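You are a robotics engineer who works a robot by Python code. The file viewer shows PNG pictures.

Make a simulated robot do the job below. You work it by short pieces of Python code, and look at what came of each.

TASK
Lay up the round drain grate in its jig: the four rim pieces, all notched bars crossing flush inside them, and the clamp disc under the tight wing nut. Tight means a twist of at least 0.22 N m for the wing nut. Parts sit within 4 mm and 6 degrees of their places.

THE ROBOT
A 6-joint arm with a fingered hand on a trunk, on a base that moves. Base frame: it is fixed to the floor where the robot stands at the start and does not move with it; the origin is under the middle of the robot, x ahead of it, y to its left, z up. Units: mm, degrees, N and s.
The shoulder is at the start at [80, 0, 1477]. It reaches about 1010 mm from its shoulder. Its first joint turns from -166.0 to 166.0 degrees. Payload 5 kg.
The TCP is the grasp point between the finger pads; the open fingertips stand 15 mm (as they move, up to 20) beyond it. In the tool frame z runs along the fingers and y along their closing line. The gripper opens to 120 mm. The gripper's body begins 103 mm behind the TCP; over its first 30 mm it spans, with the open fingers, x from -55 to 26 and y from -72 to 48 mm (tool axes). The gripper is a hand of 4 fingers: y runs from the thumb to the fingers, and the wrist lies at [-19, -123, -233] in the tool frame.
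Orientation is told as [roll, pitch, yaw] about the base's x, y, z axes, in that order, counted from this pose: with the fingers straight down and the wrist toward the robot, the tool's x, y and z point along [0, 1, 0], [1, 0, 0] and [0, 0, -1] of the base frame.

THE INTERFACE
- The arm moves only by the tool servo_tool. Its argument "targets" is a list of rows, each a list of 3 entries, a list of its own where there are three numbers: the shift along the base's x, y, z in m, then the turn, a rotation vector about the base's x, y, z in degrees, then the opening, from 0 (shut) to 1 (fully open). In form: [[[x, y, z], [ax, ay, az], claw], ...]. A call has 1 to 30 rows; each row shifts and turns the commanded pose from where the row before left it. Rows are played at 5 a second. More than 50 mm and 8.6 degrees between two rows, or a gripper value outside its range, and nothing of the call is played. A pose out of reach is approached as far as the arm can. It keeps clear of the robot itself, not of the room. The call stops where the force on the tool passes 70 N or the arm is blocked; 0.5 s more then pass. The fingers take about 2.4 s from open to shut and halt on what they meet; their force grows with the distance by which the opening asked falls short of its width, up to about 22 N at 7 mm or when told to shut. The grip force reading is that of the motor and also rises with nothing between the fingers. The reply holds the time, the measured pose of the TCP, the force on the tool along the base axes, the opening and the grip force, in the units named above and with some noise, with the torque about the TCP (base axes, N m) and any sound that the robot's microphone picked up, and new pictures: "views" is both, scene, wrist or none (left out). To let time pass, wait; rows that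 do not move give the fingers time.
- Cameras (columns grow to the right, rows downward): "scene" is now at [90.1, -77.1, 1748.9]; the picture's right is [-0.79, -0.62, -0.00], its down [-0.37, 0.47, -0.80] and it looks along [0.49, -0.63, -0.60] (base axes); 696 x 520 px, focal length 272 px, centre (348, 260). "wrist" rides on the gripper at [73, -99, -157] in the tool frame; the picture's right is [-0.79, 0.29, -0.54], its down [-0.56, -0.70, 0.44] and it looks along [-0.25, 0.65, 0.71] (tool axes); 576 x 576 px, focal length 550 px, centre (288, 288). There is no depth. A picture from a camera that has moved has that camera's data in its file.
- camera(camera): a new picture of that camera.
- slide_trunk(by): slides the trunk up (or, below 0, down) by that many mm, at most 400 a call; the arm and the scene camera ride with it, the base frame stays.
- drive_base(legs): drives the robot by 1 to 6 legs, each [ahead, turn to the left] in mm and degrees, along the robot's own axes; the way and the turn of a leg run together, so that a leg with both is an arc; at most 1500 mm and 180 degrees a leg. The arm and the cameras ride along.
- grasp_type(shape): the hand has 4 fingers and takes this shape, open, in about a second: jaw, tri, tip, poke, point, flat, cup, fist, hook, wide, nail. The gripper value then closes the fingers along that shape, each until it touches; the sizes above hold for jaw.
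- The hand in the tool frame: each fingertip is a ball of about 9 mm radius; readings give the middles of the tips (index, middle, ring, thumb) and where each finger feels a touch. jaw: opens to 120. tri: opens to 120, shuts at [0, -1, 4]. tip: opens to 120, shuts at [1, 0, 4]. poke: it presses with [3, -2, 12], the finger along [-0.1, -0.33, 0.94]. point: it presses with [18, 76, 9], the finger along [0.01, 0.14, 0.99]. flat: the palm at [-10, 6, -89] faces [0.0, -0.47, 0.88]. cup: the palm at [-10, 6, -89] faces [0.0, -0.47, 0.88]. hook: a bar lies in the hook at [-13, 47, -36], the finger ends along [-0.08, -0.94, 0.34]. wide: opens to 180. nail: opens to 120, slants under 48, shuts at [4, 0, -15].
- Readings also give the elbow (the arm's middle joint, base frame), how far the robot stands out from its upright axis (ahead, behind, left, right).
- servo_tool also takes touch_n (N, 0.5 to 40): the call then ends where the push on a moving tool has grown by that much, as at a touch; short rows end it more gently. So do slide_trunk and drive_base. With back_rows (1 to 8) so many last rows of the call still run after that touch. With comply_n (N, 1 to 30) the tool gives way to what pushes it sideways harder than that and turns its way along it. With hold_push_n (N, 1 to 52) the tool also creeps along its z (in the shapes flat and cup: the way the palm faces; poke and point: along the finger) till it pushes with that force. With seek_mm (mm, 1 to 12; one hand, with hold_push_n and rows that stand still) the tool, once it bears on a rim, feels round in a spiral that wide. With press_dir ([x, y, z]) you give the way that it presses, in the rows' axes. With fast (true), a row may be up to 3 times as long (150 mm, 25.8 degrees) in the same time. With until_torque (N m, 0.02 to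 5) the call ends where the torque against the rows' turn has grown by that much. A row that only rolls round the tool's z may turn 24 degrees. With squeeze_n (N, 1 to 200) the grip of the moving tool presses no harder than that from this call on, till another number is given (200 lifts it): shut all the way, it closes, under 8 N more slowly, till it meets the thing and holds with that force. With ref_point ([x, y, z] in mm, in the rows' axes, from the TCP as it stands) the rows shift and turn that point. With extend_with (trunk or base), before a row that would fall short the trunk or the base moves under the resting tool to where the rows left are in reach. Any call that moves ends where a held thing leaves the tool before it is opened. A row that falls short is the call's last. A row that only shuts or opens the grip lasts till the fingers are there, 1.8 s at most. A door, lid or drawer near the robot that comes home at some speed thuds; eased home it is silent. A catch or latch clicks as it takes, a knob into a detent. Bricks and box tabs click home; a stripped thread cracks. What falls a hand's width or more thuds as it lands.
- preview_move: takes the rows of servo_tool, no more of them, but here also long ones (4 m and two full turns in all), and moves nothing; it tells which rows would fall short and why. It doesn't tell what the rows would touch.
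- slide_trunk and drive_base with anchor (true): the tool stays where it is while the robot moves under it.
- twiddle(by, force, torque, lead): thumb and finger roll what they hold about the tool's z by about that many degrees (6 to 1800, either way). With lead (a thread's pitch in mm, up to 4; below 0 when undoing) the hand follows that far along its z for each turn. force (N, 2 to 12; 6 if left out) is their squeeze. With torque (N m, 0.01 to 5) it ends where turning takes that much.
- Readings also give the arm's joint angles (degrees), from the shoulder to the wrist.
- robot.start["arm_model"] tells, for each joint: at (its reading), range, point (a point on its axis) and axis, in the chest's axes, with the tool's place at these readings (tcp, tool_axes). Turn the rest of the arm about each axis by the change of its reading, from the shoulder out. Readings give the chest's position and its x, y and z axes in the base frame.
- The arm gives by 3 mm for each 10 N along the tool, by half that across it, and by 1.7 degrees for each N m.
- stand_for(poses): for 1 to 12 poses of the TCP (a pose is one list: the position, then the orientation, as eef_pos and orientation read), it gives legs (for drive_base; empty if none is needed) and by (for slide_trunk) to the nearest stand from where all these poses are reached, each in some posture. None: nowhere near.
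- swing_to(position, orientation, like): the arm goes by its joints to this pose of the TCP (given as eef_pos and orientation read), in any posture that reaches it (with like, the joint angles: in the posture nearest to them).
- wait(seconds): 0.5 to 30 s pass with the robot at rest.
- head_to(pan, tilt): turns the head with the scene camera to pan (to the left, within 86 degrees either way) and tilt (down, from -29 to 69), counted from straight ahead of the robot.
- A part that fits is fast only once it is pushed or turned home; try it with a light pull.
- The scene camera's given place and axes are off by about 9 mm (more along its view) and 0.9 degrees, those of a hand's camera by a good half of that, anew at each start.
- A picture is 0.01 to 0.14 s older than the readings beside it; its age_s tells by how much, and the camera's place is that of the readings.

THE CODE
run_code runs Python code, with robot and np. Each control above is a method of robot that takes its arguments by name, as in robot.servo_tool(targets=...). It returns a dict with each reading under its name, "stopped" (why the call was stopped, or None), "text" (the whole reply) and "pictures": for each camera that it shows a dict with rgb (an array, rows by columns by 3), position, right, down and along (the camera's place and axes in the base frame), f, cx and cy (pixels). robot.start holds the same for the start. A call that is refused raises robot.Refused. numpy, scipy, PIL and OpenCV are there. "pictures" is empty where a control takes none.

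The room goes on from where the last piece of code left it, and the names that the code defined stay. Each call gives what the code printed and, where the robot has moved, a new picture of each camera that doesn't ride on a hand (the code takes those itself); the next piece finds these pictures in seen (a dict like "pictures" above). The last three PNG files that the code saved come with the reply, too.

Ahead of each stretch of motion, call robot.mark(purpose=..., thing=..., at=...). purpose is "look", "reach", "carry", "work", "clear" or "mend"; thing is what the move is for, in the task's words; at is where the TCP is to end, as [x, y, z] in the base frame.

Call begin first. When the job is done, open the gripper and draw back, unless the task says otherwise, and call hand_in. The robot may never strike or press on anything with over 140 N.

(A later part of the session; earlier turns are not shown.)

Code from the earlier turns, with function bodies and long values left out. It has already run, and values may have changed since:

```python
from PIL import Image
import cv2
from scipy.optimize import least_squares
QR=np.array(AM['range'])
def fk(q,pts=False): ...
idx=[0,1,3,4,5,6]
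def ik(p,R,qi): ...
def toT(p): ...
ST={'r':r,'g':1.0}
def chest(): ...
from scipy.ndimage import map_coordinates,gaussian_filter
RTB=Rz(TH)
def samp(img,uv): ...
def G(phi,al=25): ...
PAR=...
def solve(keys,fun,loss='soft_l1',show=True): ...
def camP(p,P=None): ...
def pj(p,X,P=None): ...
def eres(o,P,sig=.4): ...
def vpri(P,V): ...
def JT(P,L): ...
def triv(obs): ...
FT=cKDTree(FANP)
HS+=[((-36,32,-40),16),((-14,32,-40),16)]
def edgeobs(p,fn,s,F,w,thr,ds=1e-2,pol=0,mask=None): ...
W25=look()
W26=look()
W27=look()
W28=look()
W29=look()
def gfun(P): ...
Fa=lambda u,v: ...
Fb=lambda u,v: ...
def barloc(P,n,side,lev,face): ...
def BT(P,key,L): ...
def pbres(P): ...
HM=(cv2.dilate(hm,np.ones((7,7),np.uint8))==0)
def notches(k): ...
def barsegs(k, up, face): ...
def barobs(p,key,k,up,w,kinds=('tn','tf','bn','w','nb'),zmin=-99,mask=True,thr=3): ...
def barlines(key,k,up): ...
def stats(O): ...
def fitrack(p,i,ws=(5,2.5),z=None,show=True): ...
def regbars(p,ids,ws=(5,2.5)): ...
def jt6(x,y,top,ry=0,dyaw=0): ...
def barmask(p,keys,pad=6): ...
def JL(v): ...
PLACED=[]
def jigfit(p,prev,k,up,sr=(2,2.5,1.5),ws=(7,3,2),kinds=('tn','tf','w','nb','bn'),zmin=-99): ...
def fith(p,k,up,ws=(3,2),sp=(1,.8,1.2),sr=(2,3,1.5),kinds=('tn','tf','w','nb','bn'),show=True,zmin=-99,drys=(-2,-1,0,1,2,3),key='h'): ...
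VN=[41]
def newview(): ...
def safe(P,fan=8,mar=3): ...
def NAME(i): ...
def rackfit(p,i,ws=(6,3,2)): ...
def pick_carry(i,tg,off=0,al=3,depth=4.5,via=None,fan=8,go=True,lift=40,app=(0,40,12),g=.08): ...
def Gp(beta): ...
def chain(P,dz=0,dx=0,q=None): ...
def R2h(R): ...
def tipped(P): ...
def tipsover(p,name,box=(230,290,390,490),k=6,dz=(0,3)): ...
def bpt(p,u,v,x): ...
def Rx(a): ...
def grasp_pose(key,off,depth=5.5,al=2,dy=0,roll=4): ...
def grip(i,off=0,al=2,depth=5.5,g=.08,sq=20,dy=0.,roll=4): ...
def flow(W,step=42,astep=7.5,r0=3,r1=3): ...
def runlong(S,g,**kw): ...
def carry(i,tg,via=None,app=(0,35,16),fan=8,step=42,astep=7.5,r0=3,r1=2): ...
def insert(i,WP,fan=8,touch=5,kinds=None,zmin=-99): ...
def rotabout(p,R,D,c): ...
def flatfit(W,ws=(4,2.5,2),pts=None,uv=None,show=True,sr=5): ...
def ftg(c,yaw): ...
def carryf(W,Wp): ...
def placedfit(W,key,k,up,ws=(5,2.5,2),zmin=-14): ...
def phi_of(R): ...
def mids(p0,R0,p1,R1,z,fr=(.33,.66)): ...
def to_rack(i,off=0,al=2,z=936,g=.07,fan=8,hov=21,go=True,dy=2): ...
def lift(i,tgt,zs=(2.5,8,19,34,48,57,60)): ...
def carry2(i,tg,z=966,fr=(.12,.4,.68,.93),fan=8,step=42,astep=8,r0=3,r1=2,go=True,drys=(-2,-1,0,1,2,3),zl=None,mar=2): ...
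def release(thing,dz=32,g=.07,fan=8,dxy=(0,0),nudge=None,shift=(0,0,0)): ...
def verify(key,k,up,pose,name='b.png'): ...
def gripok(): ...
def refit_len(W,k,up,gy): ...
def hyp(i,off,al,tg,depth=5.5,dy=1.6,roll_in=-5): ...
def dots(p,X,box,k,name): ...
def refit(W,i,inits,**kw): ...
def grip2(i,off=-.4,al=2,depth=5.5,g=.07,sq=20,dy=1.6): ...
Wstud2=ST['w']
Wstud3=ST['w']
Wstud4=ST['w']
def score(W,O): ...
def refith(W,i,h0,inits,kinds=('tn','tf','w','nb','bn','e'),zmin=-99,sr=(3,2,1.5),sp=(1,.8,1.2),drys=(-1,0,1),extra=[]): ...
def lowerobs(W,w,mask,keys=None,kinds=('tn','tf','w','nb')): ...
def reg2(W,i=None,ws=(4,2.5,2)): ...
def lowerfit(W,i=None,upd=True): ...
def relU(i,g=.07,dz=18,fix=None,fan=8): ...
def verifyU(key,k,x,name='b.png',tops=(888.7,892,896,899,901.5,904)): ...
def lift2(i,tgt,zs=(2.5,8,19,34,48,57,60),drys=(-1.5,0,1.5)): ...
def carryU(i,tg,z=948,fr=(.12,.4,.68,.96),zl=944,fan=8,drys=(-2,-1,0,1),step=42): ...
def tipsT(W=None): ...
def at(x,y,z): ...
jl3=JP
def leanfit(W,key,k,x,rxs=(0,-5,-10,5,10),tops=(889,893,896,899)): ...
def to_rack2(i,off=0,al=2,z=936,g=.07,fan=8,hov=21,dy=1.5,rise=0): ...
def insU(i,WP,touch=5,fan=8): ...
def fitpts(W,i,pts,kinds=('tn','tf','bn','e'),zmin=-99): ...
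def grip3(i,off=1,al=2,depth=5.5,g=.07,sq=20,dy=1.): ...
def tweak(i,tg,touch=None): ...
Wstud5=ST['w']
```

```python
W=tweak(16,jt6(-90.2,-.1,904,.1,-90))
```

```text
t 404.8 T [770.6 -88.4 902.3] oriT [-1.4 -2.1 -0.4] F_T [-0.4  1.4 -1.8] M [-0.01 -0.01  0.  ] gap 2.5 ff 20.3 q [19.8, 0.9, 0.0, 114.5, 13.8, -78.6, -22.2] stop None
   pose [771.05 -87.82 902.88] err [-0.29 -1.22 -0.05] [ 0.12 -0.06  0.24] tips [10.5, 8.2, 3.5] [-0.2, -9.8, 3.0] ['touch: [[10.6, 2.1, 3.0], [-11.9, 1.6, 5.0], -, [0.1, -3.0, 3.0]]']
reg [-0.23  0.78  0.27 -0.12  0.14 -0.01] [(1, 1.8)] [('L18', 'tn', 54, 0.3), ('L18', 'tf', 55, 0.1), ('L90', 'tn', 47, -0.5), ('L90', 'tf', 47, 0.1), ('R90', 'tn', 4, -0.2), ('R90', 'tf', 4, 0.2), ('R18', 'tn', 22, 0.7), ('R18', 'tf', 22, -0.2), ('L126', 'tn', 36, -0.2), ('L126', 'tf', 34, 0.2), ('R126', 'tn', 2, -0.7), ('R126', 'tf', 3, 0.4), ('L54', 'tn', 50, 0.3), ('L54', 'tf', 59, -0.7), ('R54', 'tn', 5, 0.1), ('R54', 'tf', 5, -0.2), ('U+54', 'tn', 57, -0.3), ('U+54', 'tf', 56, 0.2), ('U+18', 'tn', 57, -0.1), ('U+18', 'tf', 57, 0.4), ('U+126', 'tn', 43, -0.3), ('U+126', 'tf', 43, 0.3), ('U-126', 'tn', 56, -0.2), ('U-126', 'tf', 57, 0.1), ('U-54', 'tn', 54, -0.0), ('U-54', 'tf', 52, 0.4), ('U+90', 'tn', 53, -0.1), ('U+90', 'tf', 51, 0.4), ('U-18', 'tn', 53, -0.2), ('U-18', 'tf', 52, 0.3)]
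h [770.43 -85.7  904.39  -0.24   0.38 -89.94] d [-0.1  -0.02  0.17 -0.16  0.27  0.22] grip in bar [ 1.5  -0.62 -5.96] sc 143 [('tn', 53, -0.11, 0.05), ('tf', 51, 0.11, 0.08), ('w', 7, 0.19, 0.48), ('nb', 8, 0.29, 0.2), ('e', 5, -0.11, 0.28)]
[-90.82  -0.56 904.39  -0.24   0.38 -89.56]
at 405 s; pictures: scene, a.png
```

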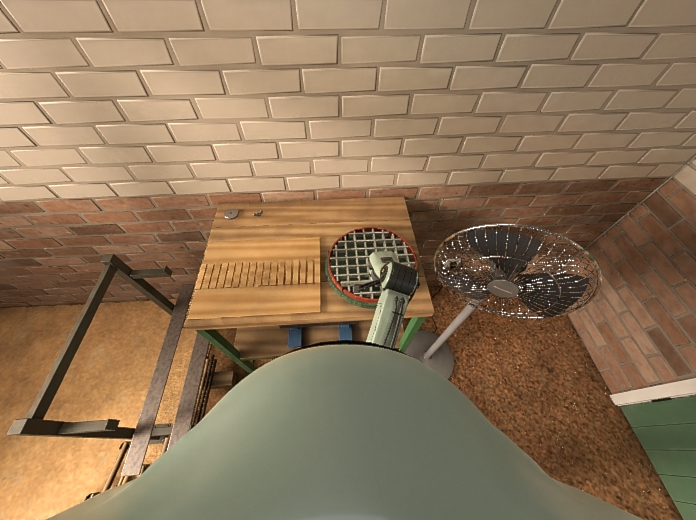

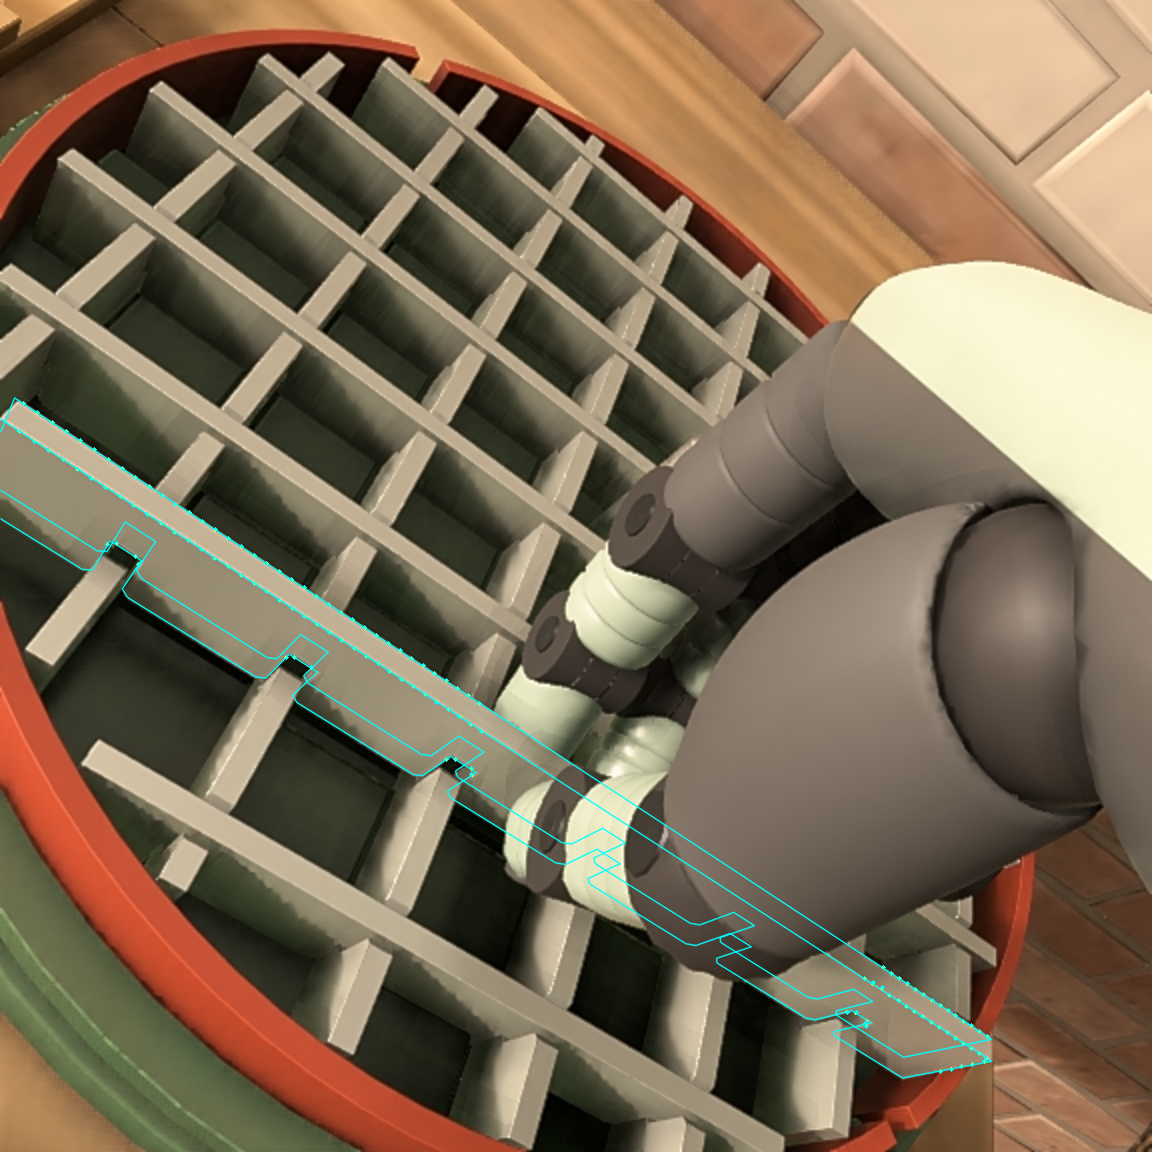

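```python
r=relU(16,dz=18,fix=jt6(-90.25,-.25,903.9,.1,-90))
W=verifyU('U-90',90,-90)
```

```text
vet: joint margin 30 fan 113 ikerr 0.0
t 406.6 T [771.9 -86.7 920.6] oriT [-2.  -2.7 -0.9] F_T [-1.  -0.7  0.3] M [ 0.03 -0.03 -0.01] gap 8.0 ff 0.1 q [19.3, 1.3, 0.0, 116.9, 12.8, -80.6, -20.9] stop None
   pose [771.71 -86.41 920.63] err [ 0.32  0.33 -0.04] [-0.18 -0.36 -0.07] tips [10.8, 12.5, 4.3] [0.3, -14.0, 4.4] []
reg [-0.41 -0.16 -0.03 -0.07  0.07 -0.  ] [] [('L18', 'tn', 52, 0.1), ('L18', 'tf', 66, 0.2), ('L90', 'tn', 49, -0.5), ('L90', 'tf', 50, 0.2), ('R90', 'tn', 3, -0.2), ('R90', 'tf', 3, 0.2), ('R18', 'tn', 26, 0.4), ('R18', 'tf', 24, -0.1), ('L126', 'tn', 34, -0.2), ('L126', 'tf', 32, 0.3), ('R126', 'tn', 4, 0.2), ('R126', 'tf', 5, 0.1), ('L54', 'tn', 43, 0.4), ('L54', 'tf', 61, -0.7), ('R54', 'tn', 5, 0.1), ('R54', 'tf', 4, -0.2), ('U+54', 'tn', 58, -0.4), ('U+54', 'tf', 53, 0.2), ('U+18', 'tn', 58, -0.1), ('U+18', 'tf', 58, 0.4), ('U+126', 'tn', 42, -0.4), ('U+126', 'tf', 42, 0.2), ('U-126', 'tn', 54, -0.2), ('U-126', 'tf', 59, 0.1), ('U-54', 'tn', 53, -0.0), ('U-54', 'tf', 51, 0.3), ('U+90', 'tn', 53, -0.2), ('U+90', 'tf', 51, 0.3), ('U-18', 'tn', 55, -0.2), ('U-18', 'tf', 55, 0.3)]
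U-90 [-90.18  -0.04 887.94   0.46   0.   -90.05] sc 103 [('tn', 57, -0.09, 0.05), ('tf', 54, 0.32, 0.15), ('e', 2, 0.05, 0.1)]
at 407 s; pictures: scene, b.png
```

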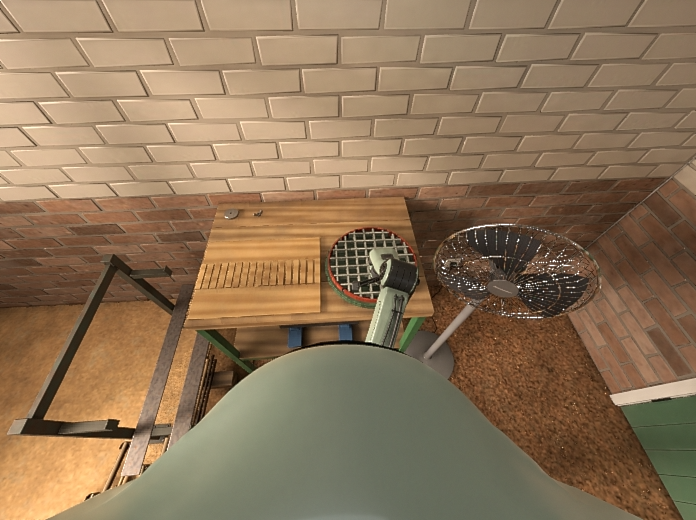

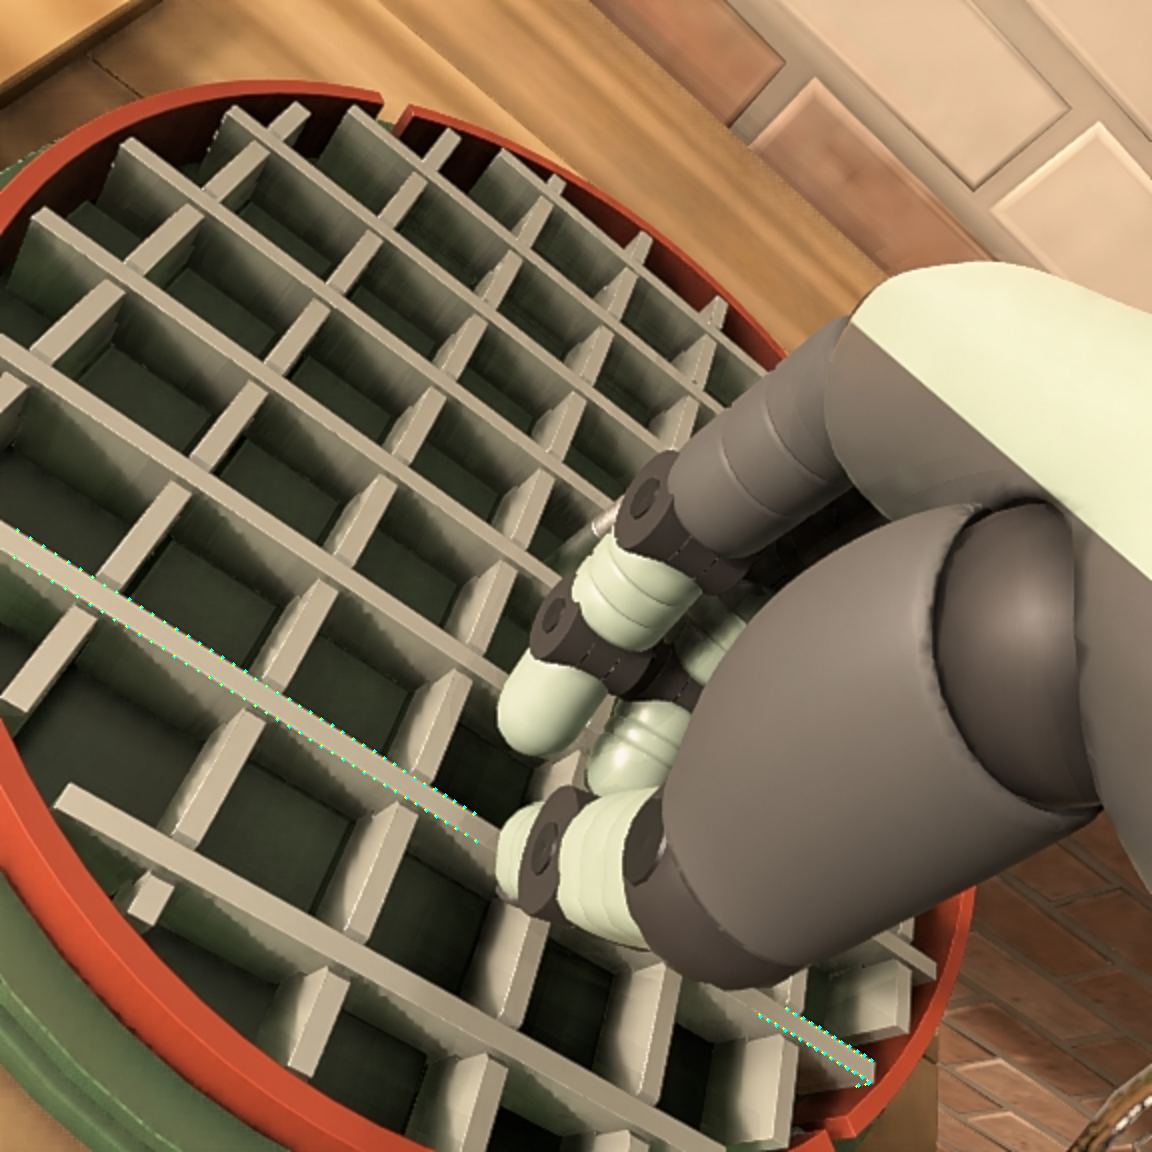

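```python
PLACED.append(('U-90',90));PAR['U-90']=jt6(-90.4,0,888.3,0,-90);Wall=ST['w']
def viewsof(E,m=25):
    out=[]
    for n in range(1,VN[0]+1):
        W=globals().get('W%d'%n)
        if W is None or 'tp' not in W: continue
        Rc,oc=camP(W);Y=(E-oc)@Rc
        if Y[2]>0:
            u=pj(W,E)
            if (u>m).all() and (u<576-m).all() and HM[int(u[1]),int(u[0])]>0: out.append((n,np.round(u).tolist(),round(Y[2]),np.round(oc).tolist()))
    return out
VD=viewsof(np.array([1160,465,856.]),15);VNut=viewsof(np.array([1148,352,856.]),15)
for v in VD:print('disc',v)
for v in VNut:print('nut',v)
```

```text
disc (25, [104.0, 121.0], 313, [917.0, 437.0, 1098.0])
disc (26, [123.0, 39.0], 252, [933.0, 435.0, 1029.0])
disc (27, [85.0, 106.0], 286, [933.0, 436.0, 1079.0])
disc (28, [68.0, 158.0], 307, [895.0, 428.0, 1063.0])
disc (29, [170.0, 99.0], 421, [756.0, 441.0, 1063.0])
disc (76, [267.0, 55.0], 568, [580.0, 462.0, 1068.0])
disc (77, [63.0, 336.0], 612, [497.0, 462.0, 877.0])
disc (78, [68.0, 335.0], 592, [521.0, 464.0, 874.0])
disc (79, [62.0, 343.0], 588, [522.0, 463.0, 885.0])
disc (98, [529.0, 530.0], 440, [747.0, 266.0, 1097.0])
nut (25, [247.0, 256.0], 344, [917.0, 437.0, 1098.0])
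nut (26, [300.0, 207.0], 285, [933.0, 435.0, 1029.0])
nut (27, [247.0, 249.0], 319, [933.0, 436.0, 1079.0])
nut (28, [214.0, 298.0], 333, [895.0, 428.0, 1063.0])
nut (29, [273.0, 206.0], 447, [756.0, 441.0, 1063.0])
nut (74, [426.0, 22.0], 503, [627.0, 451.0, 1071.0])
nut (76, [350.0, 128.0], 588, [580.0, 462.0, 1068.0])
nut (77, [152.0, 388.0], 631, [497.0, 462.0, 877.0])
nut (78, [159.0, 389.0], 611, [521.0, 464.0, 874.0])
nut (79, [153.0, 397.0], 607, [522.0, 463.0, 885.0])
nut (122, [545.0, 533.0], 403, [784.0, 165.0, 1106.0])
nut (131, [561.0, 511.0], 425, [765.0, 140.0, 1107.0])
nut (144, [558.0, 452.0], 459, [764.0, 91.0, 1109.0])
at 407 s; pictures: none, as the robot has not moved
```

```python
def sheet(items,name,half=40,k=5,cols=3,lines=None):
    tiles=[]
    for W,E,*hh in items:
        h=hh[0] if hh else half
        u=np.round(pj(W,E)).astype(int);box=(u[0]-h,u[1]-h,u[0]+h,u[1]+h);kk=half*k/h
        im=np.array(Image.fromarray(W['rgb']).crop(box).resize((2*half*k,2*half*k),Image.BICUBIC))
        for L in (lines() if lines else []):
            cv2.polylines(im,[np.round((pj(W,L)-box[:2])*kk*16-8).astype(np.int32)],False,(0,255,255),1,cv2.LINE_AA,4)
        cv2.putText(im,'%s (%d,%d) k%.2f'%(W['key'],box[0],box[1],kk),(4,16),0,.5,(255,255,255),1)
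        tiles.append(im)
    while len(tiles)%cols:tiles.append(0*tiles[0])
    Image.fromarray(np.vstack([np.hstack(tiles[i:i+cols]) for i in range(0,len(tiles),cols)])).save(name)
En=np.array([1148,352,856.]);Ed=np.array([1160,465,856.])
sheet([(W25,En,50),(W26,En,60),(W27,En,50),(W28,En,50),(W29,En,40),(W76,En,30),(W77,En,30),(W122,En,42),(W144,En,40)],'a.png',half=50,k=4)
sheet([(W25,Ed,65),(W27,Ed,70),(W28,Ed,65),(W29,Ed,50),(W77,Ed,40),(W98,Ed,50)],'b.png',half=50,k=4)
```

```text
at 407 s; pictures: a.png, b.png
```

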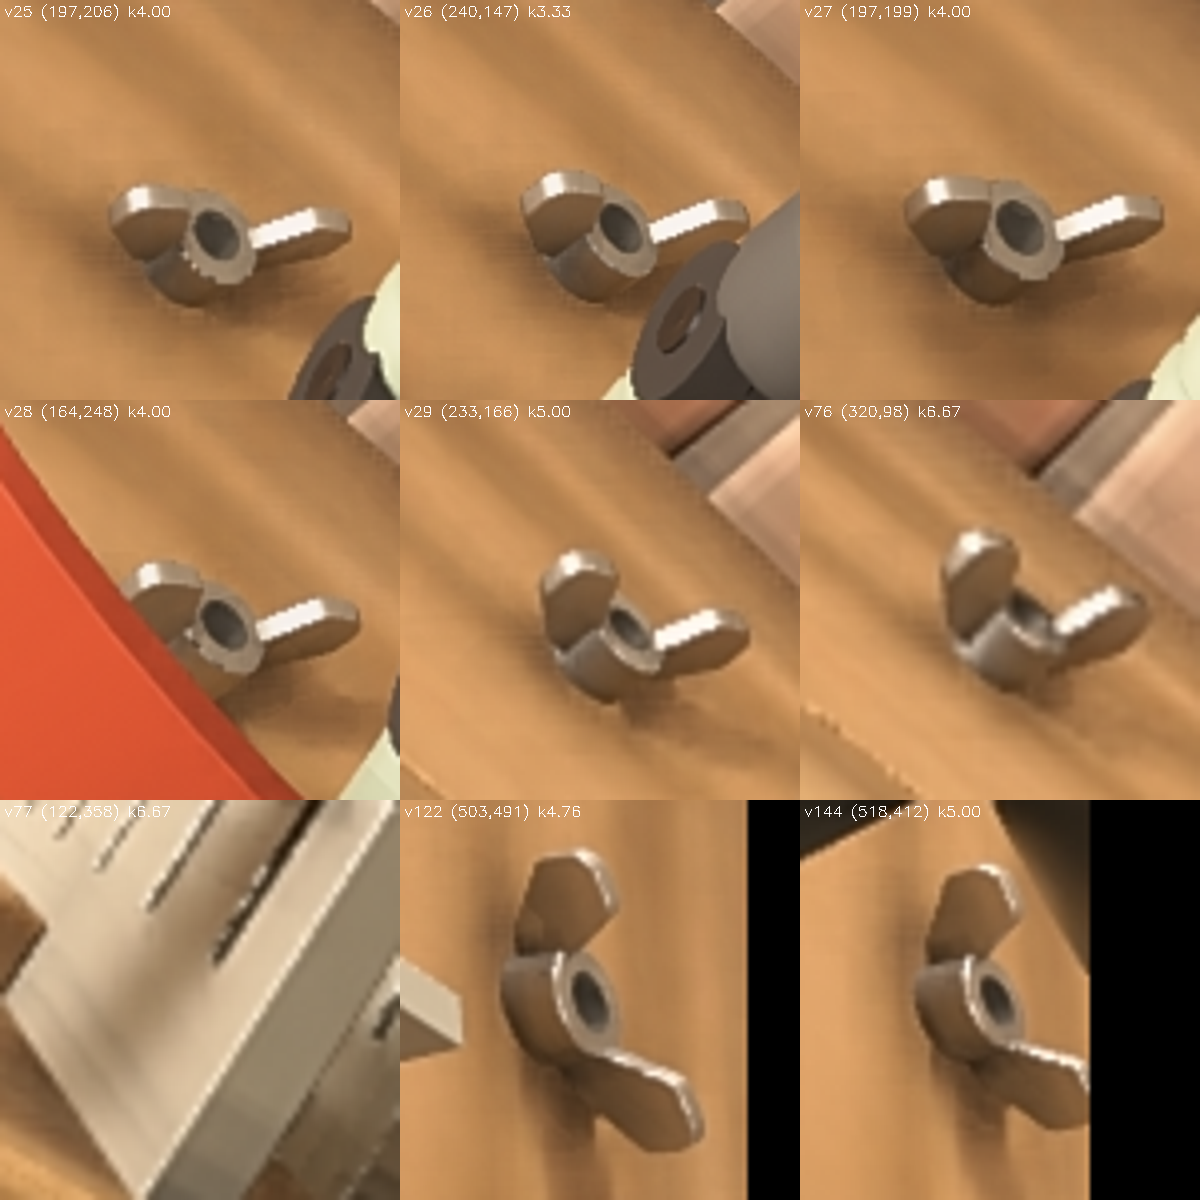

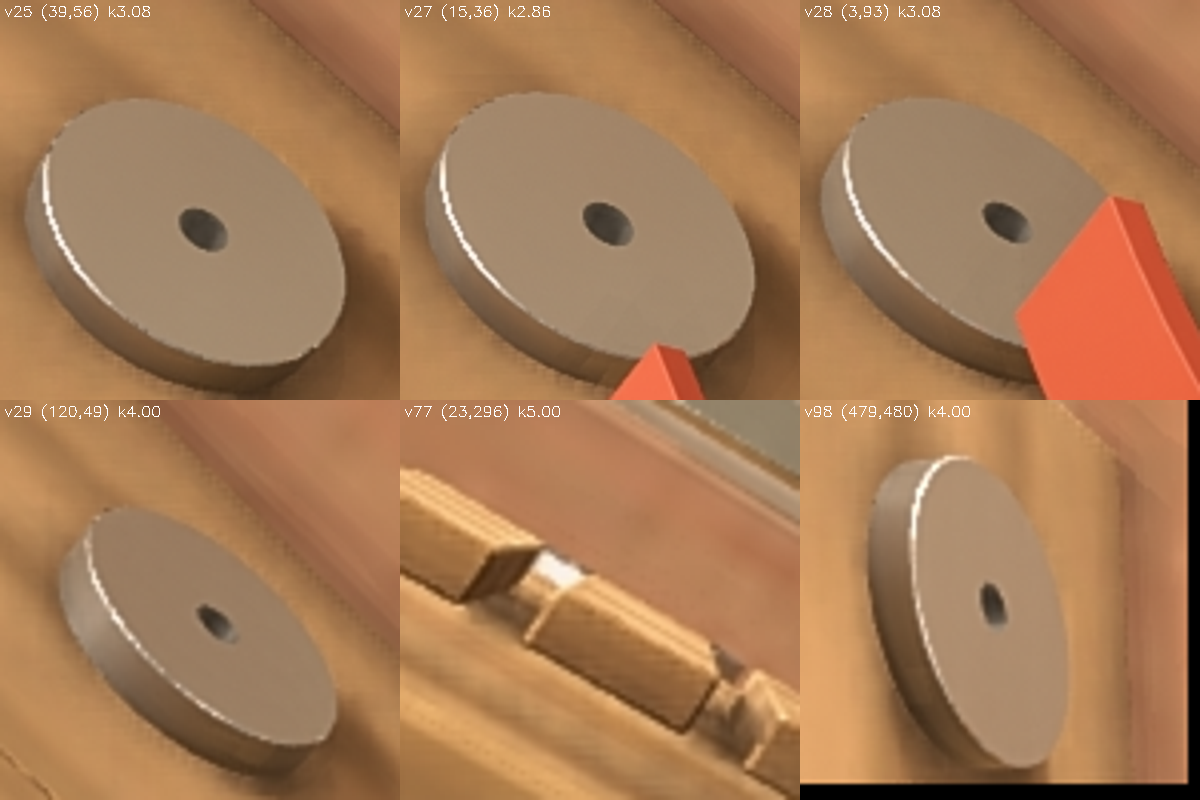

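```python
def tri2(obs):
    x=least_squares(lambda X:np.concatenate([pj(W,X)-np.array(u) for W,u in obs]),[1150,400,856.]);return x.x,np.round(x.fun,1)
print(tri2([(W25,(251,264.25)),(W26,(306.3,215.4)),(W27,(252,255.25)),(W28,(220.25,304.25)),(W29,(278.6,211.8)),(W122,(542.9,532.8)),(W144,(557.2,451.6))]))
print(tri2([(W25,(39+203/3.077,56+230/3.077)),(W27,(15+208/2.857,36+224/2.857)),(W28,(3+207/3.077,93+222/3.077)),(W29,(120+217/4,49+224/4)),(W98,(479+193/4,480+205/4))]))
```

```text
(array([1142.  ,  348.44,  859.35]), array([ 0.2, -0.2,  0. , -0.3, -0.1,  1.7, -0.6,  0.3, -0.6, -1.5,  0.7,  0.8,  0.2, -0.1]))
(array([1152.88,  460.66,  858.65]), array([ 0.7, -1. , -0.1,  1.1, -0.1,  0.9, -0.9, -1.2,  0.4, -0. ]))
at 407 s; pictures: none, as the robot has not moved
```

```python
def circ(c,r,z,s): s=np.asarray(s,float);return np.c_[c[0]+r*np.cos(s),c[1]+r*np.sin(s),z+0*s]
PAR['D']=np.array([1152.9,460.7,858.7,28,10,4.5])
def discobs(W,w,key='D'):
    Rc,oc=camP(W);D=PAR[key];a0=np.arctan2(oc[1]-D[1],oc[0]-D[0]);F=W['rgb'].astype(float)*[.7,1,1]
    O=[]
    for kd,fn,s in(('top',lambda P,s:circ(P[key],P[key][3],P[key][2],s),a0+np.linspace(1.6,2*np.pi-1.6,40)),
                   ('bot',lambda P,s:circ(P[key],P[key][3],P[key][2]-P[key][4],s),a0+np.linspace(-1.3,1.3,24)),
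                   ('hole',lambda P,s:circ(P[key],P[key][5],P[key][2],s),np.linspace(0,2*np.pi,16,endpoint=False))):
        o=edgeobs(W,fn,s,F,w,2.5,mask=HM);o['kind']=kd;o['sig']=.5;o['neff']=8;O.append(o)
    return O
VV=[W25,W27,W29,W98]
for W in VV: PAR.setdefault(W['key'],np.zeros(6))
for w in(4,3,2):
    O=sum([discobs(W,w) for W in VV],[]);solve(['D']+[W['key'] for W in VV],lambda P:[eres(o,P) for o in O]+vpri(P,VV),show=False)
print(PAR['D'],stats(O))
dl=lambda:[circ(PAR['D'],PAR['D'][3],PAR['D'][2],np.linspace(0,6.3,60)),circ(PAR['D'],PAR['D'][3],PAR['D'][2]-PAR['D'][4],np.linspace(0,6.3,60)),circ(PAR['D'],PAR['D'][5],PAR['D'][2],np.linspace(0,6.3,30))]
Ed=PAR['D'][:3]-[0,0,4]
sheet([(W25,Ed,65),(W27,Ed,70),(W29,Ed,50),(W98,Ed,50)],'b.png',half=50,k=5,cols=2,lines=dl)
En=np.array([1142,348.4,859.])
sheet([(W25,En,40),(W27,En,42),(W29,En,30),(W122,En,36)],'a.png',half=50,k=6,cols=2)
```

```text
[1152.47  460.23  858.88   27.81    9.84    4.38] [('top', 40, -0.0, 0.12), ('bot', 23, -0.07, 0.19), ('hole', 16, -0.06, 0.19), ('top', 40, 0.07, 0.18), ('bot', 21, 0.01, 0.16), ('hole', 16, -0.14, 0.13), ('top', 40, 0.09, 0.14), ('bot', 24, 0.02, 0.13), ('hole', 14, 0.12, 0.13), ('top', 40, 0.2, 0.2), ('bot', 24, 0.1, 0.09), ('hole', 15, 0.16, 0.22)]
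at 407 s; pictures: b.png, a.png
```

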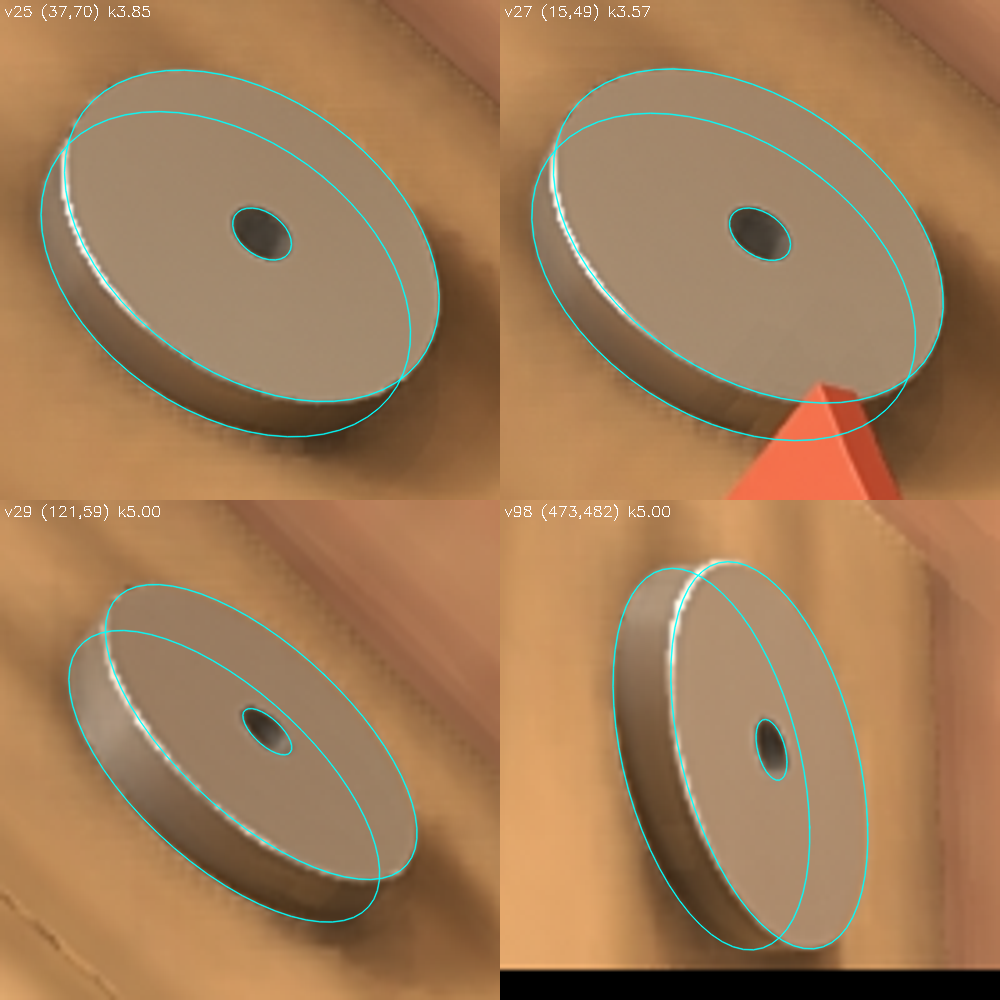

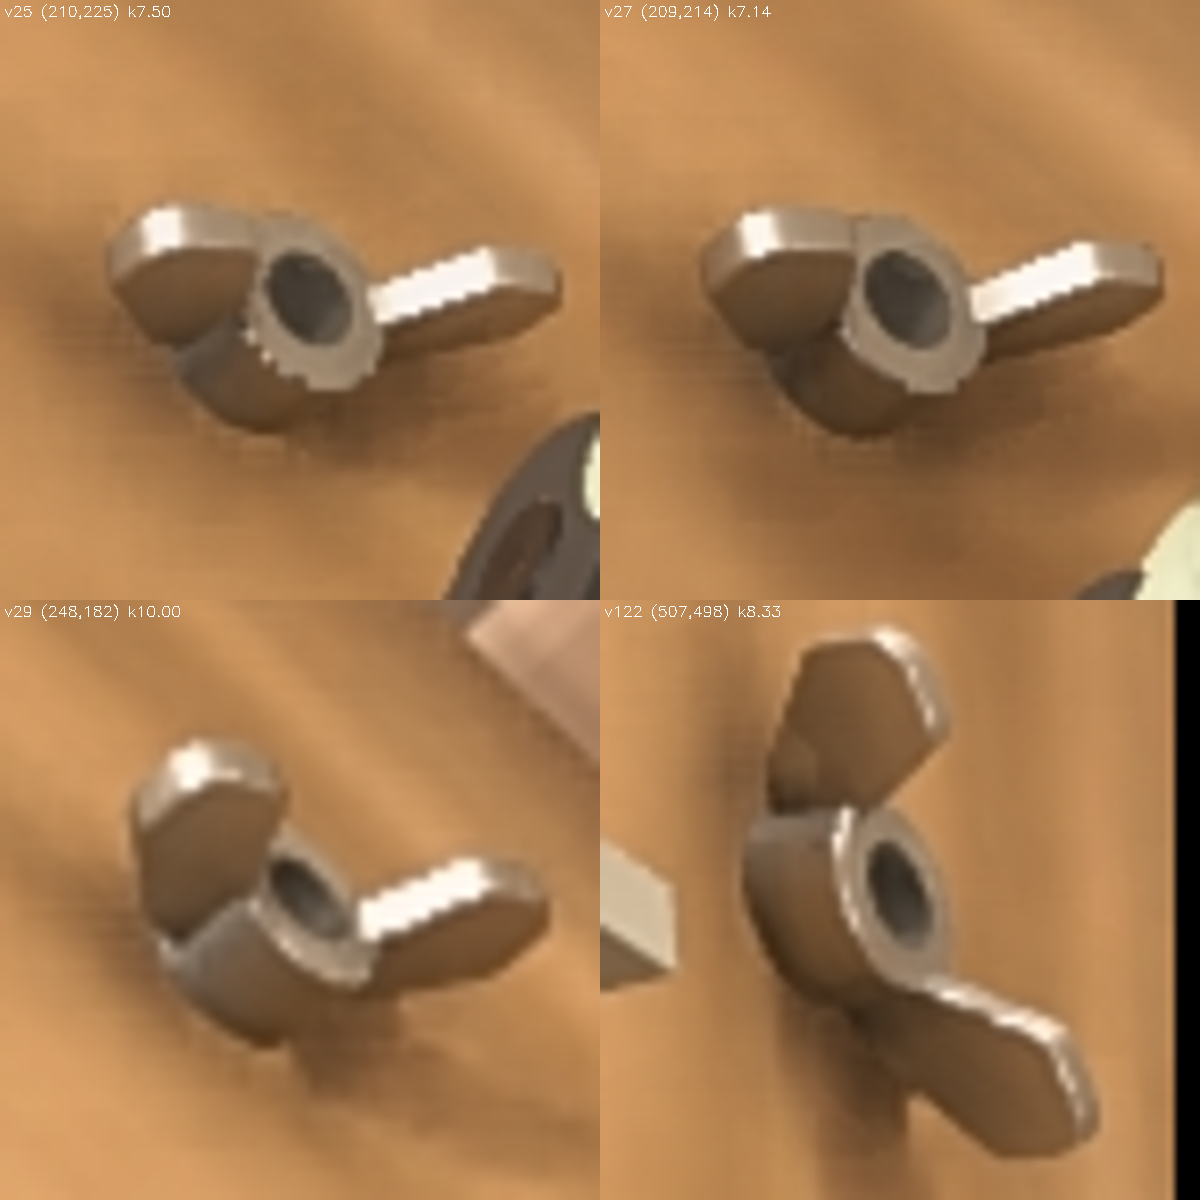

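```python
a,ra=tri2([(W25,(275.3,260.7)),(W27,(277.6,250.4)),(W29,(295.8,209.8)),(W122,(561.6,549.6))])
b,rb=tri2([(W25,(232,255.4)),(W27,(231.4,246.5)),(W29,(268,198.2)),(W122,(541.2,502.8))])
c,rc=tri2([(W25,(251,264.25)),(W27,(252,255.25)),(W29,(278.6,211.8)),(W122,(542.9,532.8)),(W144,(557.2,451.6))])
print(a,ra,b,rb,c,rc);psi=np.degrees(np.arctan2(*(b-a)[[1,0]]));print(psi)
d=np.r_[np.cos(np.radians(psi)),np.sin(np.radians(psi)),0];n=np.r_[-d[1],d[0],0]
Rc,oc=camP(W122);sg=np.sign((oc-c)@n)
for u in [(768,808),(803,655),(865,637),(900,665),(925,735),(860,808),(850,1015),(1003,1153),(1070,1155),(1085,1130),(1050,1045),(905,990)]:
    uv=(np.array(u)-600)/8.333+(507,498);ray=Rc@np.r_[(uv-288)/W122['f'],1];t=((c+sg*2*n-oc)@n)/(ray@n);X=oc+t*ray
    print(u,round((X-c)@d,1),round(X[2]-849,1))
```

```text
[1148.48  338.6   868.58] [-0.7  0.2 -0.3  0.4  0.6 -0.8  0.2  0.5] [1130.32  364.48  867.43] [-0.6  0.3 -0.3  0.3 -0.1  0.   1.3  0.4] [1141.89  348.46  859.41] [-0.4  0.4 -0.4  0.4 -0.  -0.5  0.7  0.7  0.2 -0.3]
125.06767410510956
(768, 808) 8.6 1.9
(803, 655) 20.3 10.5
(865, 637) 20.8 16.9
(900, 665) 18.2 19.1
(925, 735) 12.5 19.0
(860, 808) 7.6 10.6
(850, 1015) -8.4 2.5
(1003, 1153) -20.1 11.9
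(1070, 1155) -20.7 17.7
(1085, 1130) -18.9 19.9
(1050, 1045) -12.3 19.6
(905, 990) -7.0 8.5
at 407 s; pictures: none, as the robot has not moved
```

```python
PAR['N']=np.array([1141.9,348.5,849.1,125.])
# wall plane by photo-consistency between views
def wallscore(Wa,Wb,x,ys,zs):
    Y,Z=np.meshgrid(ys,zs);X=np.c_[x+0*Y.ravel(),Y.ravel(),Z.ravel()]
    ua,ub=pj(Wa,X),pj(Wb,X);ok=(ua>3).all(1)&(ua<572).all(1)&(ub>3).all(1)&(ub<572).all(1)
    ok[ok]&=(HM[ua[ok,1].astype(int),ua[ok,0].astype(int)]>0)&(HM[ub[ok,1].astype(int),ub[ok,0].astype(int)]>0)
    if ok.sum()<200: return np.nan,0
    f=lambda W:(lambda g:g-gaussian_filter(g,6))(W['rgb'].astype(float).mean(2))[...,None]
    a,b=samp(f(Wa),ua[ok])[:,0],samp(f(Wb),ub[ok])[:,0];return np.corrcoef(a,b)[0,1],ok.sum()
for Wa,Wb,ys in((W25,W29,np.arange(200,520,2.)),(W27,W76,np.arange(200,520,2.)),(Wall,Wstud5,np.arange(-300,100,2.))):
    s=[(wallscore(Wa,Wb,x,ys,np.arange(860,1050,2.)),x) for x in np.arange(1205,1260,2.)]
    s=[(round(a[0],2),a[1],x) for a,x in s if a[1]];s.sort(reverse=True);print(s[:3])
Es=np.r_[PAR['J'][:2],905]
sheet([(Wstud2,Es,50),(Wstud4,Es,50),(Wstud3,Es,50),(Wstud5,Es,50)],'a.png',half=50,k=6,cols=2)
```

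```text
[(np.float64(0.94), np.int64(5861), np.float64(1227.0)), (np.float64(0.94), np.int64(5860), np.float64(1229.0)), (np.float64(0.88), np.int64(5857), np.float64(1231.0))]
[(np.float64(0.92), np.int64(4751), np.float64(1227.0)), (np.float64(0.85), np.int64(4779), np.float64(1229.0)), (np.float64(0.75), np.int64(4759), np.float64(1225.0))]
[(np.float64(0.98), np.int64(4180), np.float64(1225.0)), (np.float64(0.98), np.int64(4176), np.float64(1227.0)), (np.float64(0.98), np.int64(4176), np.float64(1223.0))]
at 407 s; pictures: a.png
```

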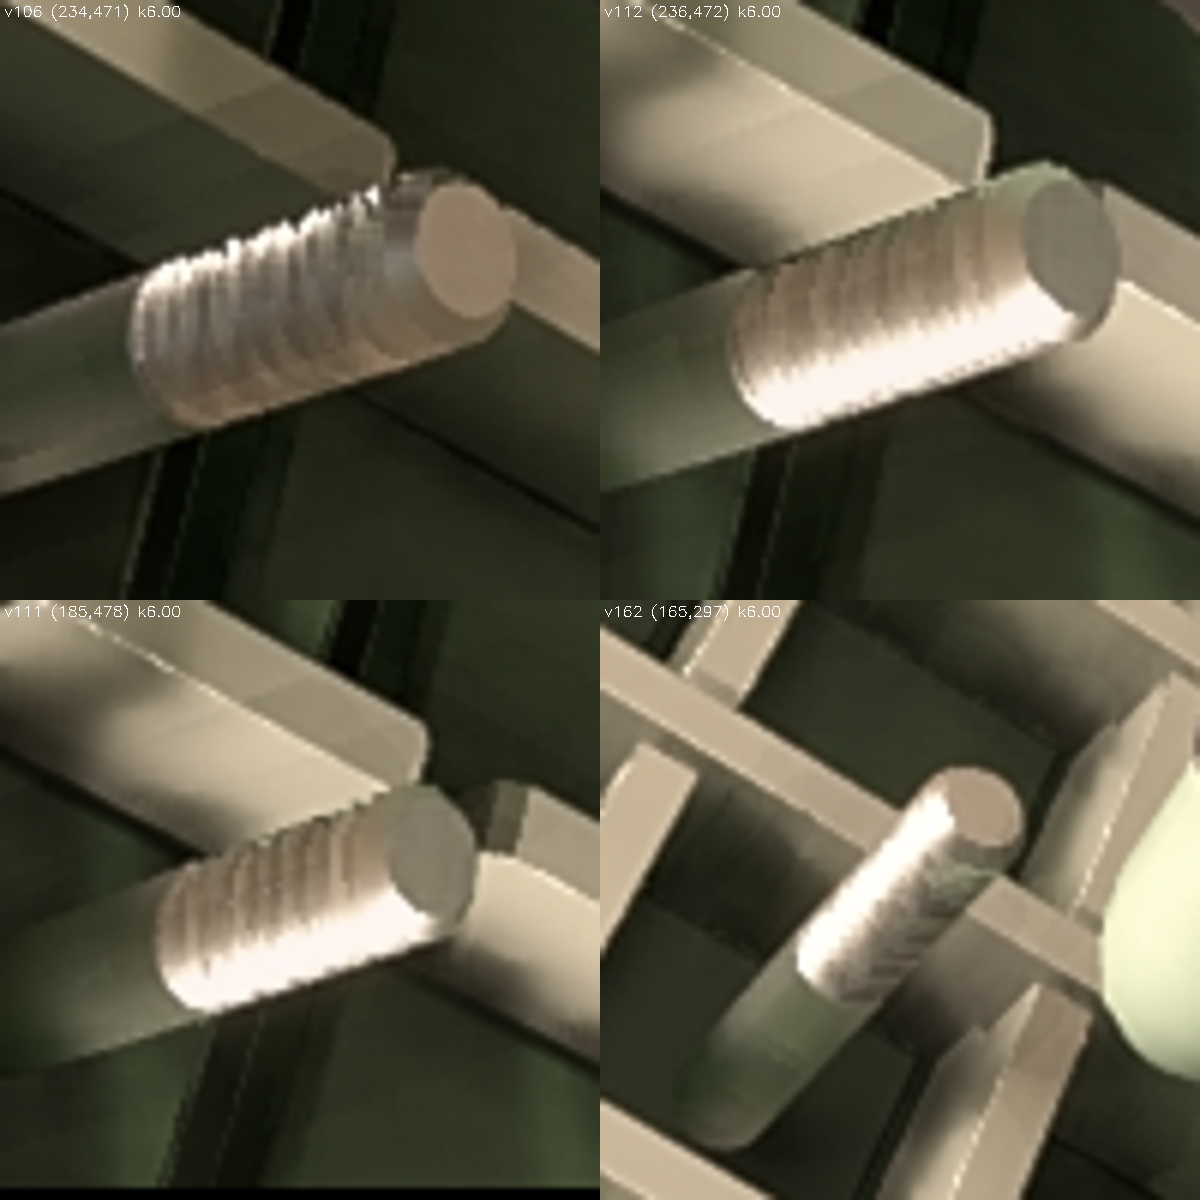

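```python
x,res=triv([(Wstud2,(311.8,512.7)),(Wstud4,(314.7,513.3)),(Wstud3,(257,520)),(Wstud5,(227.5,331.5))]);print(x,jl3(x),res);PAR['S']=x.copy()
# thread profile along the stud in the best view
W=Wstud2;Rc,oc=camP(W);a0=np.arctan2(oc[1]-x[1],oc[0]-x[0]);zs=np.arange(888,914,.1)
pr=np.mean([samp(W['rgb'].astype(float),pj(W,np.c_[x[0]+4*np.cos(a0+d)+0*zs,x[1]+4*np.sin(a0+d)+0*zs,zs])).mean(1) for d in np.linspace(-.3,.3,7)],0)
print(np.round(pr[::3]).astype(int).tolist())
seg=(zs>896)&(zs<909);q=pr[seg]-gaussian_filter(pr,12)[seg]
print([(p,round(abs((q*np.exp(2j*np.pi*zs[seg]/p)).mean()),2)) for p in(1,1.25,1.5,1.75,2,2.25,2.5,3,3.5,4)])
print(ST['r']['robot x, y, heading'],toT(np.r_[ST['r']['robot x, y, heading'][:2],0]),ST['r']['stands out'])
```

```text
[861.28 -85.65 918.16] [  0.03   0.09 918.16] [-0.4 -1.6 -0.4 -1.2 -0.4  0.2  0.7  0.4]
[54, 54, 54, 54, 54, 54, 54, 54, 54, 54, 54, 54, 53, 51, 50, 50, 50, 51, 51, 51, 52, 51, 51, 51, 52, 60, 75, 86, 97, 105, 103, 93, 88, 89, 94, 100, 101, 101, 96, 91, 92, 94, 98, 96, 93, 93, 91, 85, 82, 84, 94, 101, 100, 97, 94, 93, 94, 95, 94, 89, 86, 86, 86, 88, 88, 88, 88, 89, 89, 90, 90, 89, 84, 80, 82, 88, 94, 94, 92, 89, 86, 87, 88, 90, 93, 92, 92]
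[(1, np.float64(0.02)), (1.25, np.float64(0.37)), (1.5, np.float64(0.13)), (1.75, np.float64(1.16)), (2, np.float64(1.35)), (2.25, np.float64(2.32)), (2.5, np.float64(1.74)), (3, np.float64(0.46)), (3.5, np.float64(1.47)), (4, np.float64(1.96))]
[168.0, -149.7, -59.2] [218.9   52.14   0.  ] [619.0, 296.0, 338.0, 338.0]
at 407 s; pictures: none, as the robot has not moved
```

```python
sa=np.linspace(0,6.3,40)
sl=lambda:[circ(PAR['S'],3.2,PAR['S'][2],sa),circ(PAR['S'],4,PAR['S'][2]-3,sa),circ(PAR['S'],4,895.7,sa)]
Es=np.r_[PAR['J'][:2],908]
sheet([(Wstud2,Es,50),(Wstud4,Es,50),(Wstud3,Es,50),(Wstud5,Es,50)],'a.png',half=50,k=5,cols=2,lines=sl)
def check2(p,R,q,dx=0,dz=0,dy=0):
    c,A=chest();c=c+RTB@np.array([dx,dy,dz],float)
    q,e=ik(A.T@(RTB@p-c),A.T@RTB@R,q)
    _,_,P=fk(q,True);P=[RTB.T@(c+A@x) for x in P]
    cl=min(FT.query(p+R@np.array(s,float))[0]-rad for s,rad in HS)
    for t in np.linspace(0,1,8): cl=min(cl,FT.query(P[3]*(1-t)+P[5]*t)[0]-62)
    return q,e,np.minimum(q-QR[:,0],QR[:,1]-q)[idx].min(),cl,P[3]
print(QR)
qs=np.array([-20,40,0,50,0,-40,0.])
for dx,dz in((130,-100),(130,-150),(130,-200),(110,-200),(130,-250)):
    print('dx,dz',dx,dz)
    for nm,p,ph in(('disc',[1152.5,460.2,864],0),('disc',[1152.5,460.2,864],15),('disc',[1152.5,460.2,864],30),('disc hi',[1152.5,460.2,930],15),('nut',[1141.9,348.5,864],35),('nut',[1141.9,348.5,864],-55)):
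        q,e,m,c,el=check2(np.array(p,float),G(ph,0),qs,dx,dz);print('  ',nm,ph,np.round(q[idx]),'e %.0f m %.0f'%(e,m),np.round(el))
    q=np.array([20,0,0,110,10,-80,-20.]);s=''
    for sgn in(1,-1):
        qq=q.copy()
        for ph in range(0,135,15):
            qq,e,m,c,el=check2(np.array([861.3,-85.7,925]),G(sgn*ph,0),qq,dx,dz);s+=' %d:(m%.0f f%.0f q2 %.0f)'%(sgn*ph,m,c,qq[1])
    print('   stud',s)
```

```text
[[-164.  164.]
 [ -66.  124.]
 [   0.    0.]
 [   2.  147.]
 [-164.  164.]
 [-115.  115.]
 [-172.  172.]]
dx,dz 130 -100
   disc 0 [-37.  66.  14. -25. -51.  45.] e 0 m 12 [ 756.  261. 1195.]
   disc 15 [-35.  59.  29. -12. -52.  20.] e 0 m 27 [ 748.  236. 1149.]
   disc 30 [-32.  59.  28.   1. -50.  -2.] e 0 m 26 [ 758.  222. 1152.]
   disc hi 15 [-35.  58.  42. -10. -64.  17.] e 0 m 40 [ 745.  235. 1142.]
   nut 35 [-23.  45.  57.  10. -66. -17.] e 0 m 49 [ 730.  151. 1067.]
   nut -55 [-36.  67.  12. -38. -78.  95.] e 15 m 10 [ 763.  254. 1204.]
   stud  0:(m11 f110 q2 7) 15:(m7 f82 q2 10) 30:(m2 f57 q2 13) 45:(m-3 f38 q2 17) 60:(m-9 f32 q2 21) 75:(m-15 f37 q2 24) 90:(m-21 f51 q2 27) 105:(m-27 f45 q2 30) 120:(m-33 f50 q2 32) 0:(m11 f110 q2 7) -15:(m13 f129 q2 5) -30:(m12 f123 q2 5) -45:(m9 f117 q2 6) -60:(m4 f117 q2 8) -75:(m-2 f119 q2 11) -90:(m-9 f126 q2 15) -105:(m-16 f136 q2 19) -120:(m-22 f136 q2 22)
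dx,dz 130 -150
   disc 0 [-37.  60.  34. -22. -64.  38.] e 0 m 32 [ 744.  253. 1109.]
   disc 15 [-35.  57.  40. -11. -62.  18.] e 0 m 38 [ 745.  234. 1091.]
   disc 30 [-32.  58.  39.   1. -60.  -2.] e 0 m 37 [ 754.  220. 1093.]
   disc hi 15 [-35.  59.  48. -10. -71.  16.] e 0 m 44 [ 750.  237. 1102.]
   nut 35 [-23.  46.  62.  10. -73. -16.] e 0 m 42 [ 736.  153. 1025.]
   nut -55 [-36.  71.  12. -37. -82.  92.] e 4 m 10 [ 769.  258. 1180.]
   stud  0:(m2 f110 q2 13) 15:(m-1 f82 q2 15) 30:(m-4 f57 q2 18) 45:(m-9 f38 q2 22) 60:(m-14 f32 q2 25) 75:(m-19 f37 q2 28) 90:(m-25 f46 q2 31) 105:(m-31 f45 q2 34) 120:(m-37 f50 q2 36) 0:(m2 f110 q2 13) -15:(m3 f129 q2 12) -30:(m2 f123 q2 11) -45:(m-0 f117 q2 12) -60:(m-4 f117 q2 14) -75:(m-9 f119 q2 17) -90:(m-14 f126 q2 20) -105:(m-20 f136 q2 23) -120:(m-26 f136 q2 27)
dx,dz 130 -200
   disc 0 [-37.  61.  41. -20. -71.  35.] e 0 m 39 [ 745.  254. 1063.]
   disc 15 [-35.  59.  46. -10. -69.  16.] e 0 m 44 [ 748.  236. 1048.]
   disc 30 [-32.  59.  46.   1. -67.  -2.] e 0 m 44 [ 757.  222. 1050.]
   disc hi 15 [-35.  62.  51. -10. -77.  15.] e 0 m 38 [ 756.  241. 1069.]
   nut 35 [-23.  49.  66.  10. -79. -15.] e 0 m 36 [746. 156. 988.]
   nut -55 [-36.  69.  25. -37. -91.  86.] e 0 m 23 [ 766.  257. 1116.]
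   stud  0:(m-7 f110 q2 20) 15:(m-8 f82 q2 22) 30:(m-11 f57 q2 25) 45:(m-14 f38 q2 27) 60:(m-18 f32 q2 30) 75:(m-23 f34 q2 33) 90:(m-29 f42 q2 36) 105:(m-35 f45 q2 38) 120:(m-41 f50 q2 40) 0:(m-7 f110 q2 20) -15:(m-7 f129 q2 19) -30:(m-7 f123 q2 19) -45:(m-9 f117 q2 19) -60:(m-11 f117 q2 21) -75:(m-15 f119 q2 23) -90:(m-19 f126 q2 26) -105:(m-24 f136 q2 29) -120:(m-30 f136 q2 32)
dx,dz 110 -200
   disc 0 [-36.  67.  29. -21. -65.  36.] e 0 m 27 [ 741.  257. 1103.]
   disc 15 [-34.  63.  36. -10. -64.  17.] e 0 m 34 [ 743.  239. 1080.]
   disc 30 [-31.  64.  35.   2. -62.  -3.] e 0 m 33 [ 752.  224. 1084.]
   disc hi 15 [-34.  66.  42.  -9. -72.  15.] e 0 m 40 [ 748.  242. 1097.]
   nut 35 [-23.  52.  60.  10. -76. -16.] e 0 m 39 [ 739.  157. 1007.]
   nut -55 [-35.  75.  12. -37. -84.  89.] e 9 m 10 [ 757.  257. 1157.]
   stud  0:(m-5 f110 q2 22) 15:(m-7 f82 q2 24) 30:(m-9 f57 q2 26) 45:(m-12 f38 q2 29) 60:(m-17 f32 q2 32) 75:(m-22 f34 q2 35) 90:(m-27 f42 q2 38) 105:(m-33 f45 q2 40) 120:(m-39 f50 q2 42) 0:(m-5 f110 q2 22) -15:(m-5 f129 q2 21) -30:(m-6 f123 q2 20) -45:(m-7 f117 q2 21) -60:(m-10 f117 q2 23) -75:(m-13 f119 q2 25) -90:(m-18 f126 q2 28) -105:(m-23 f136 q2 31) -120:(m-29 f136 q2 34)
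dx,dz 130 -250
   disc 0 [-37.  63.  46. -20. -77.  32.] e 0 m 38 [ 750.  257. 1026.]
   disc 15 [-35.  61.  50. -10. -75.  15.] e 0 m 40 [ 754.  240. 1013.]
   disc 30 [-32.  61.  49.   1. -73.  -2.] e 0 m 42 [ 763.  225. 1015.]
   disc hi 15 [-35.  65.  52. -10. -81.  14.] e 0 m 34 [ 764.  246. 1042.]
   nut 35 [-23.  52.  69.  10. -85. -14.] e 0 m 30 [758. 160. 956.]
   nut -55 [-36.  69.  32. -37. -97.  81.] e 0 m 18 [ 766.  257. 1068.]
   stud  0:(m-16 f110 q2 28) 15:(m-16 f82 q2 29) 30:(m-16 f57 q2 31) 45:(m-18 f38 q2 34) 60:(m-22 f32 q2 36) 75:(m-26 f29 q2 39) 90:(m-31 f38 q2 41) 105:(m-37 f45 q2 43) 120:(m-43 f50 q2 45) 0:(m-16 f110 q2 28) -15:(m-16 f129 q2 27) -30:(m-17 f123 q2 27) -45:(m-17 f117 q2 28) -60:(m-18 f117 q2 29) -75:(m-20 f119 q2 30) -90:(m-23 f126 q2 32) -105:(m-27 f136 q2 35) -120:(m-32 f136 q2 37)
at 407 s; pictures: a.png
```

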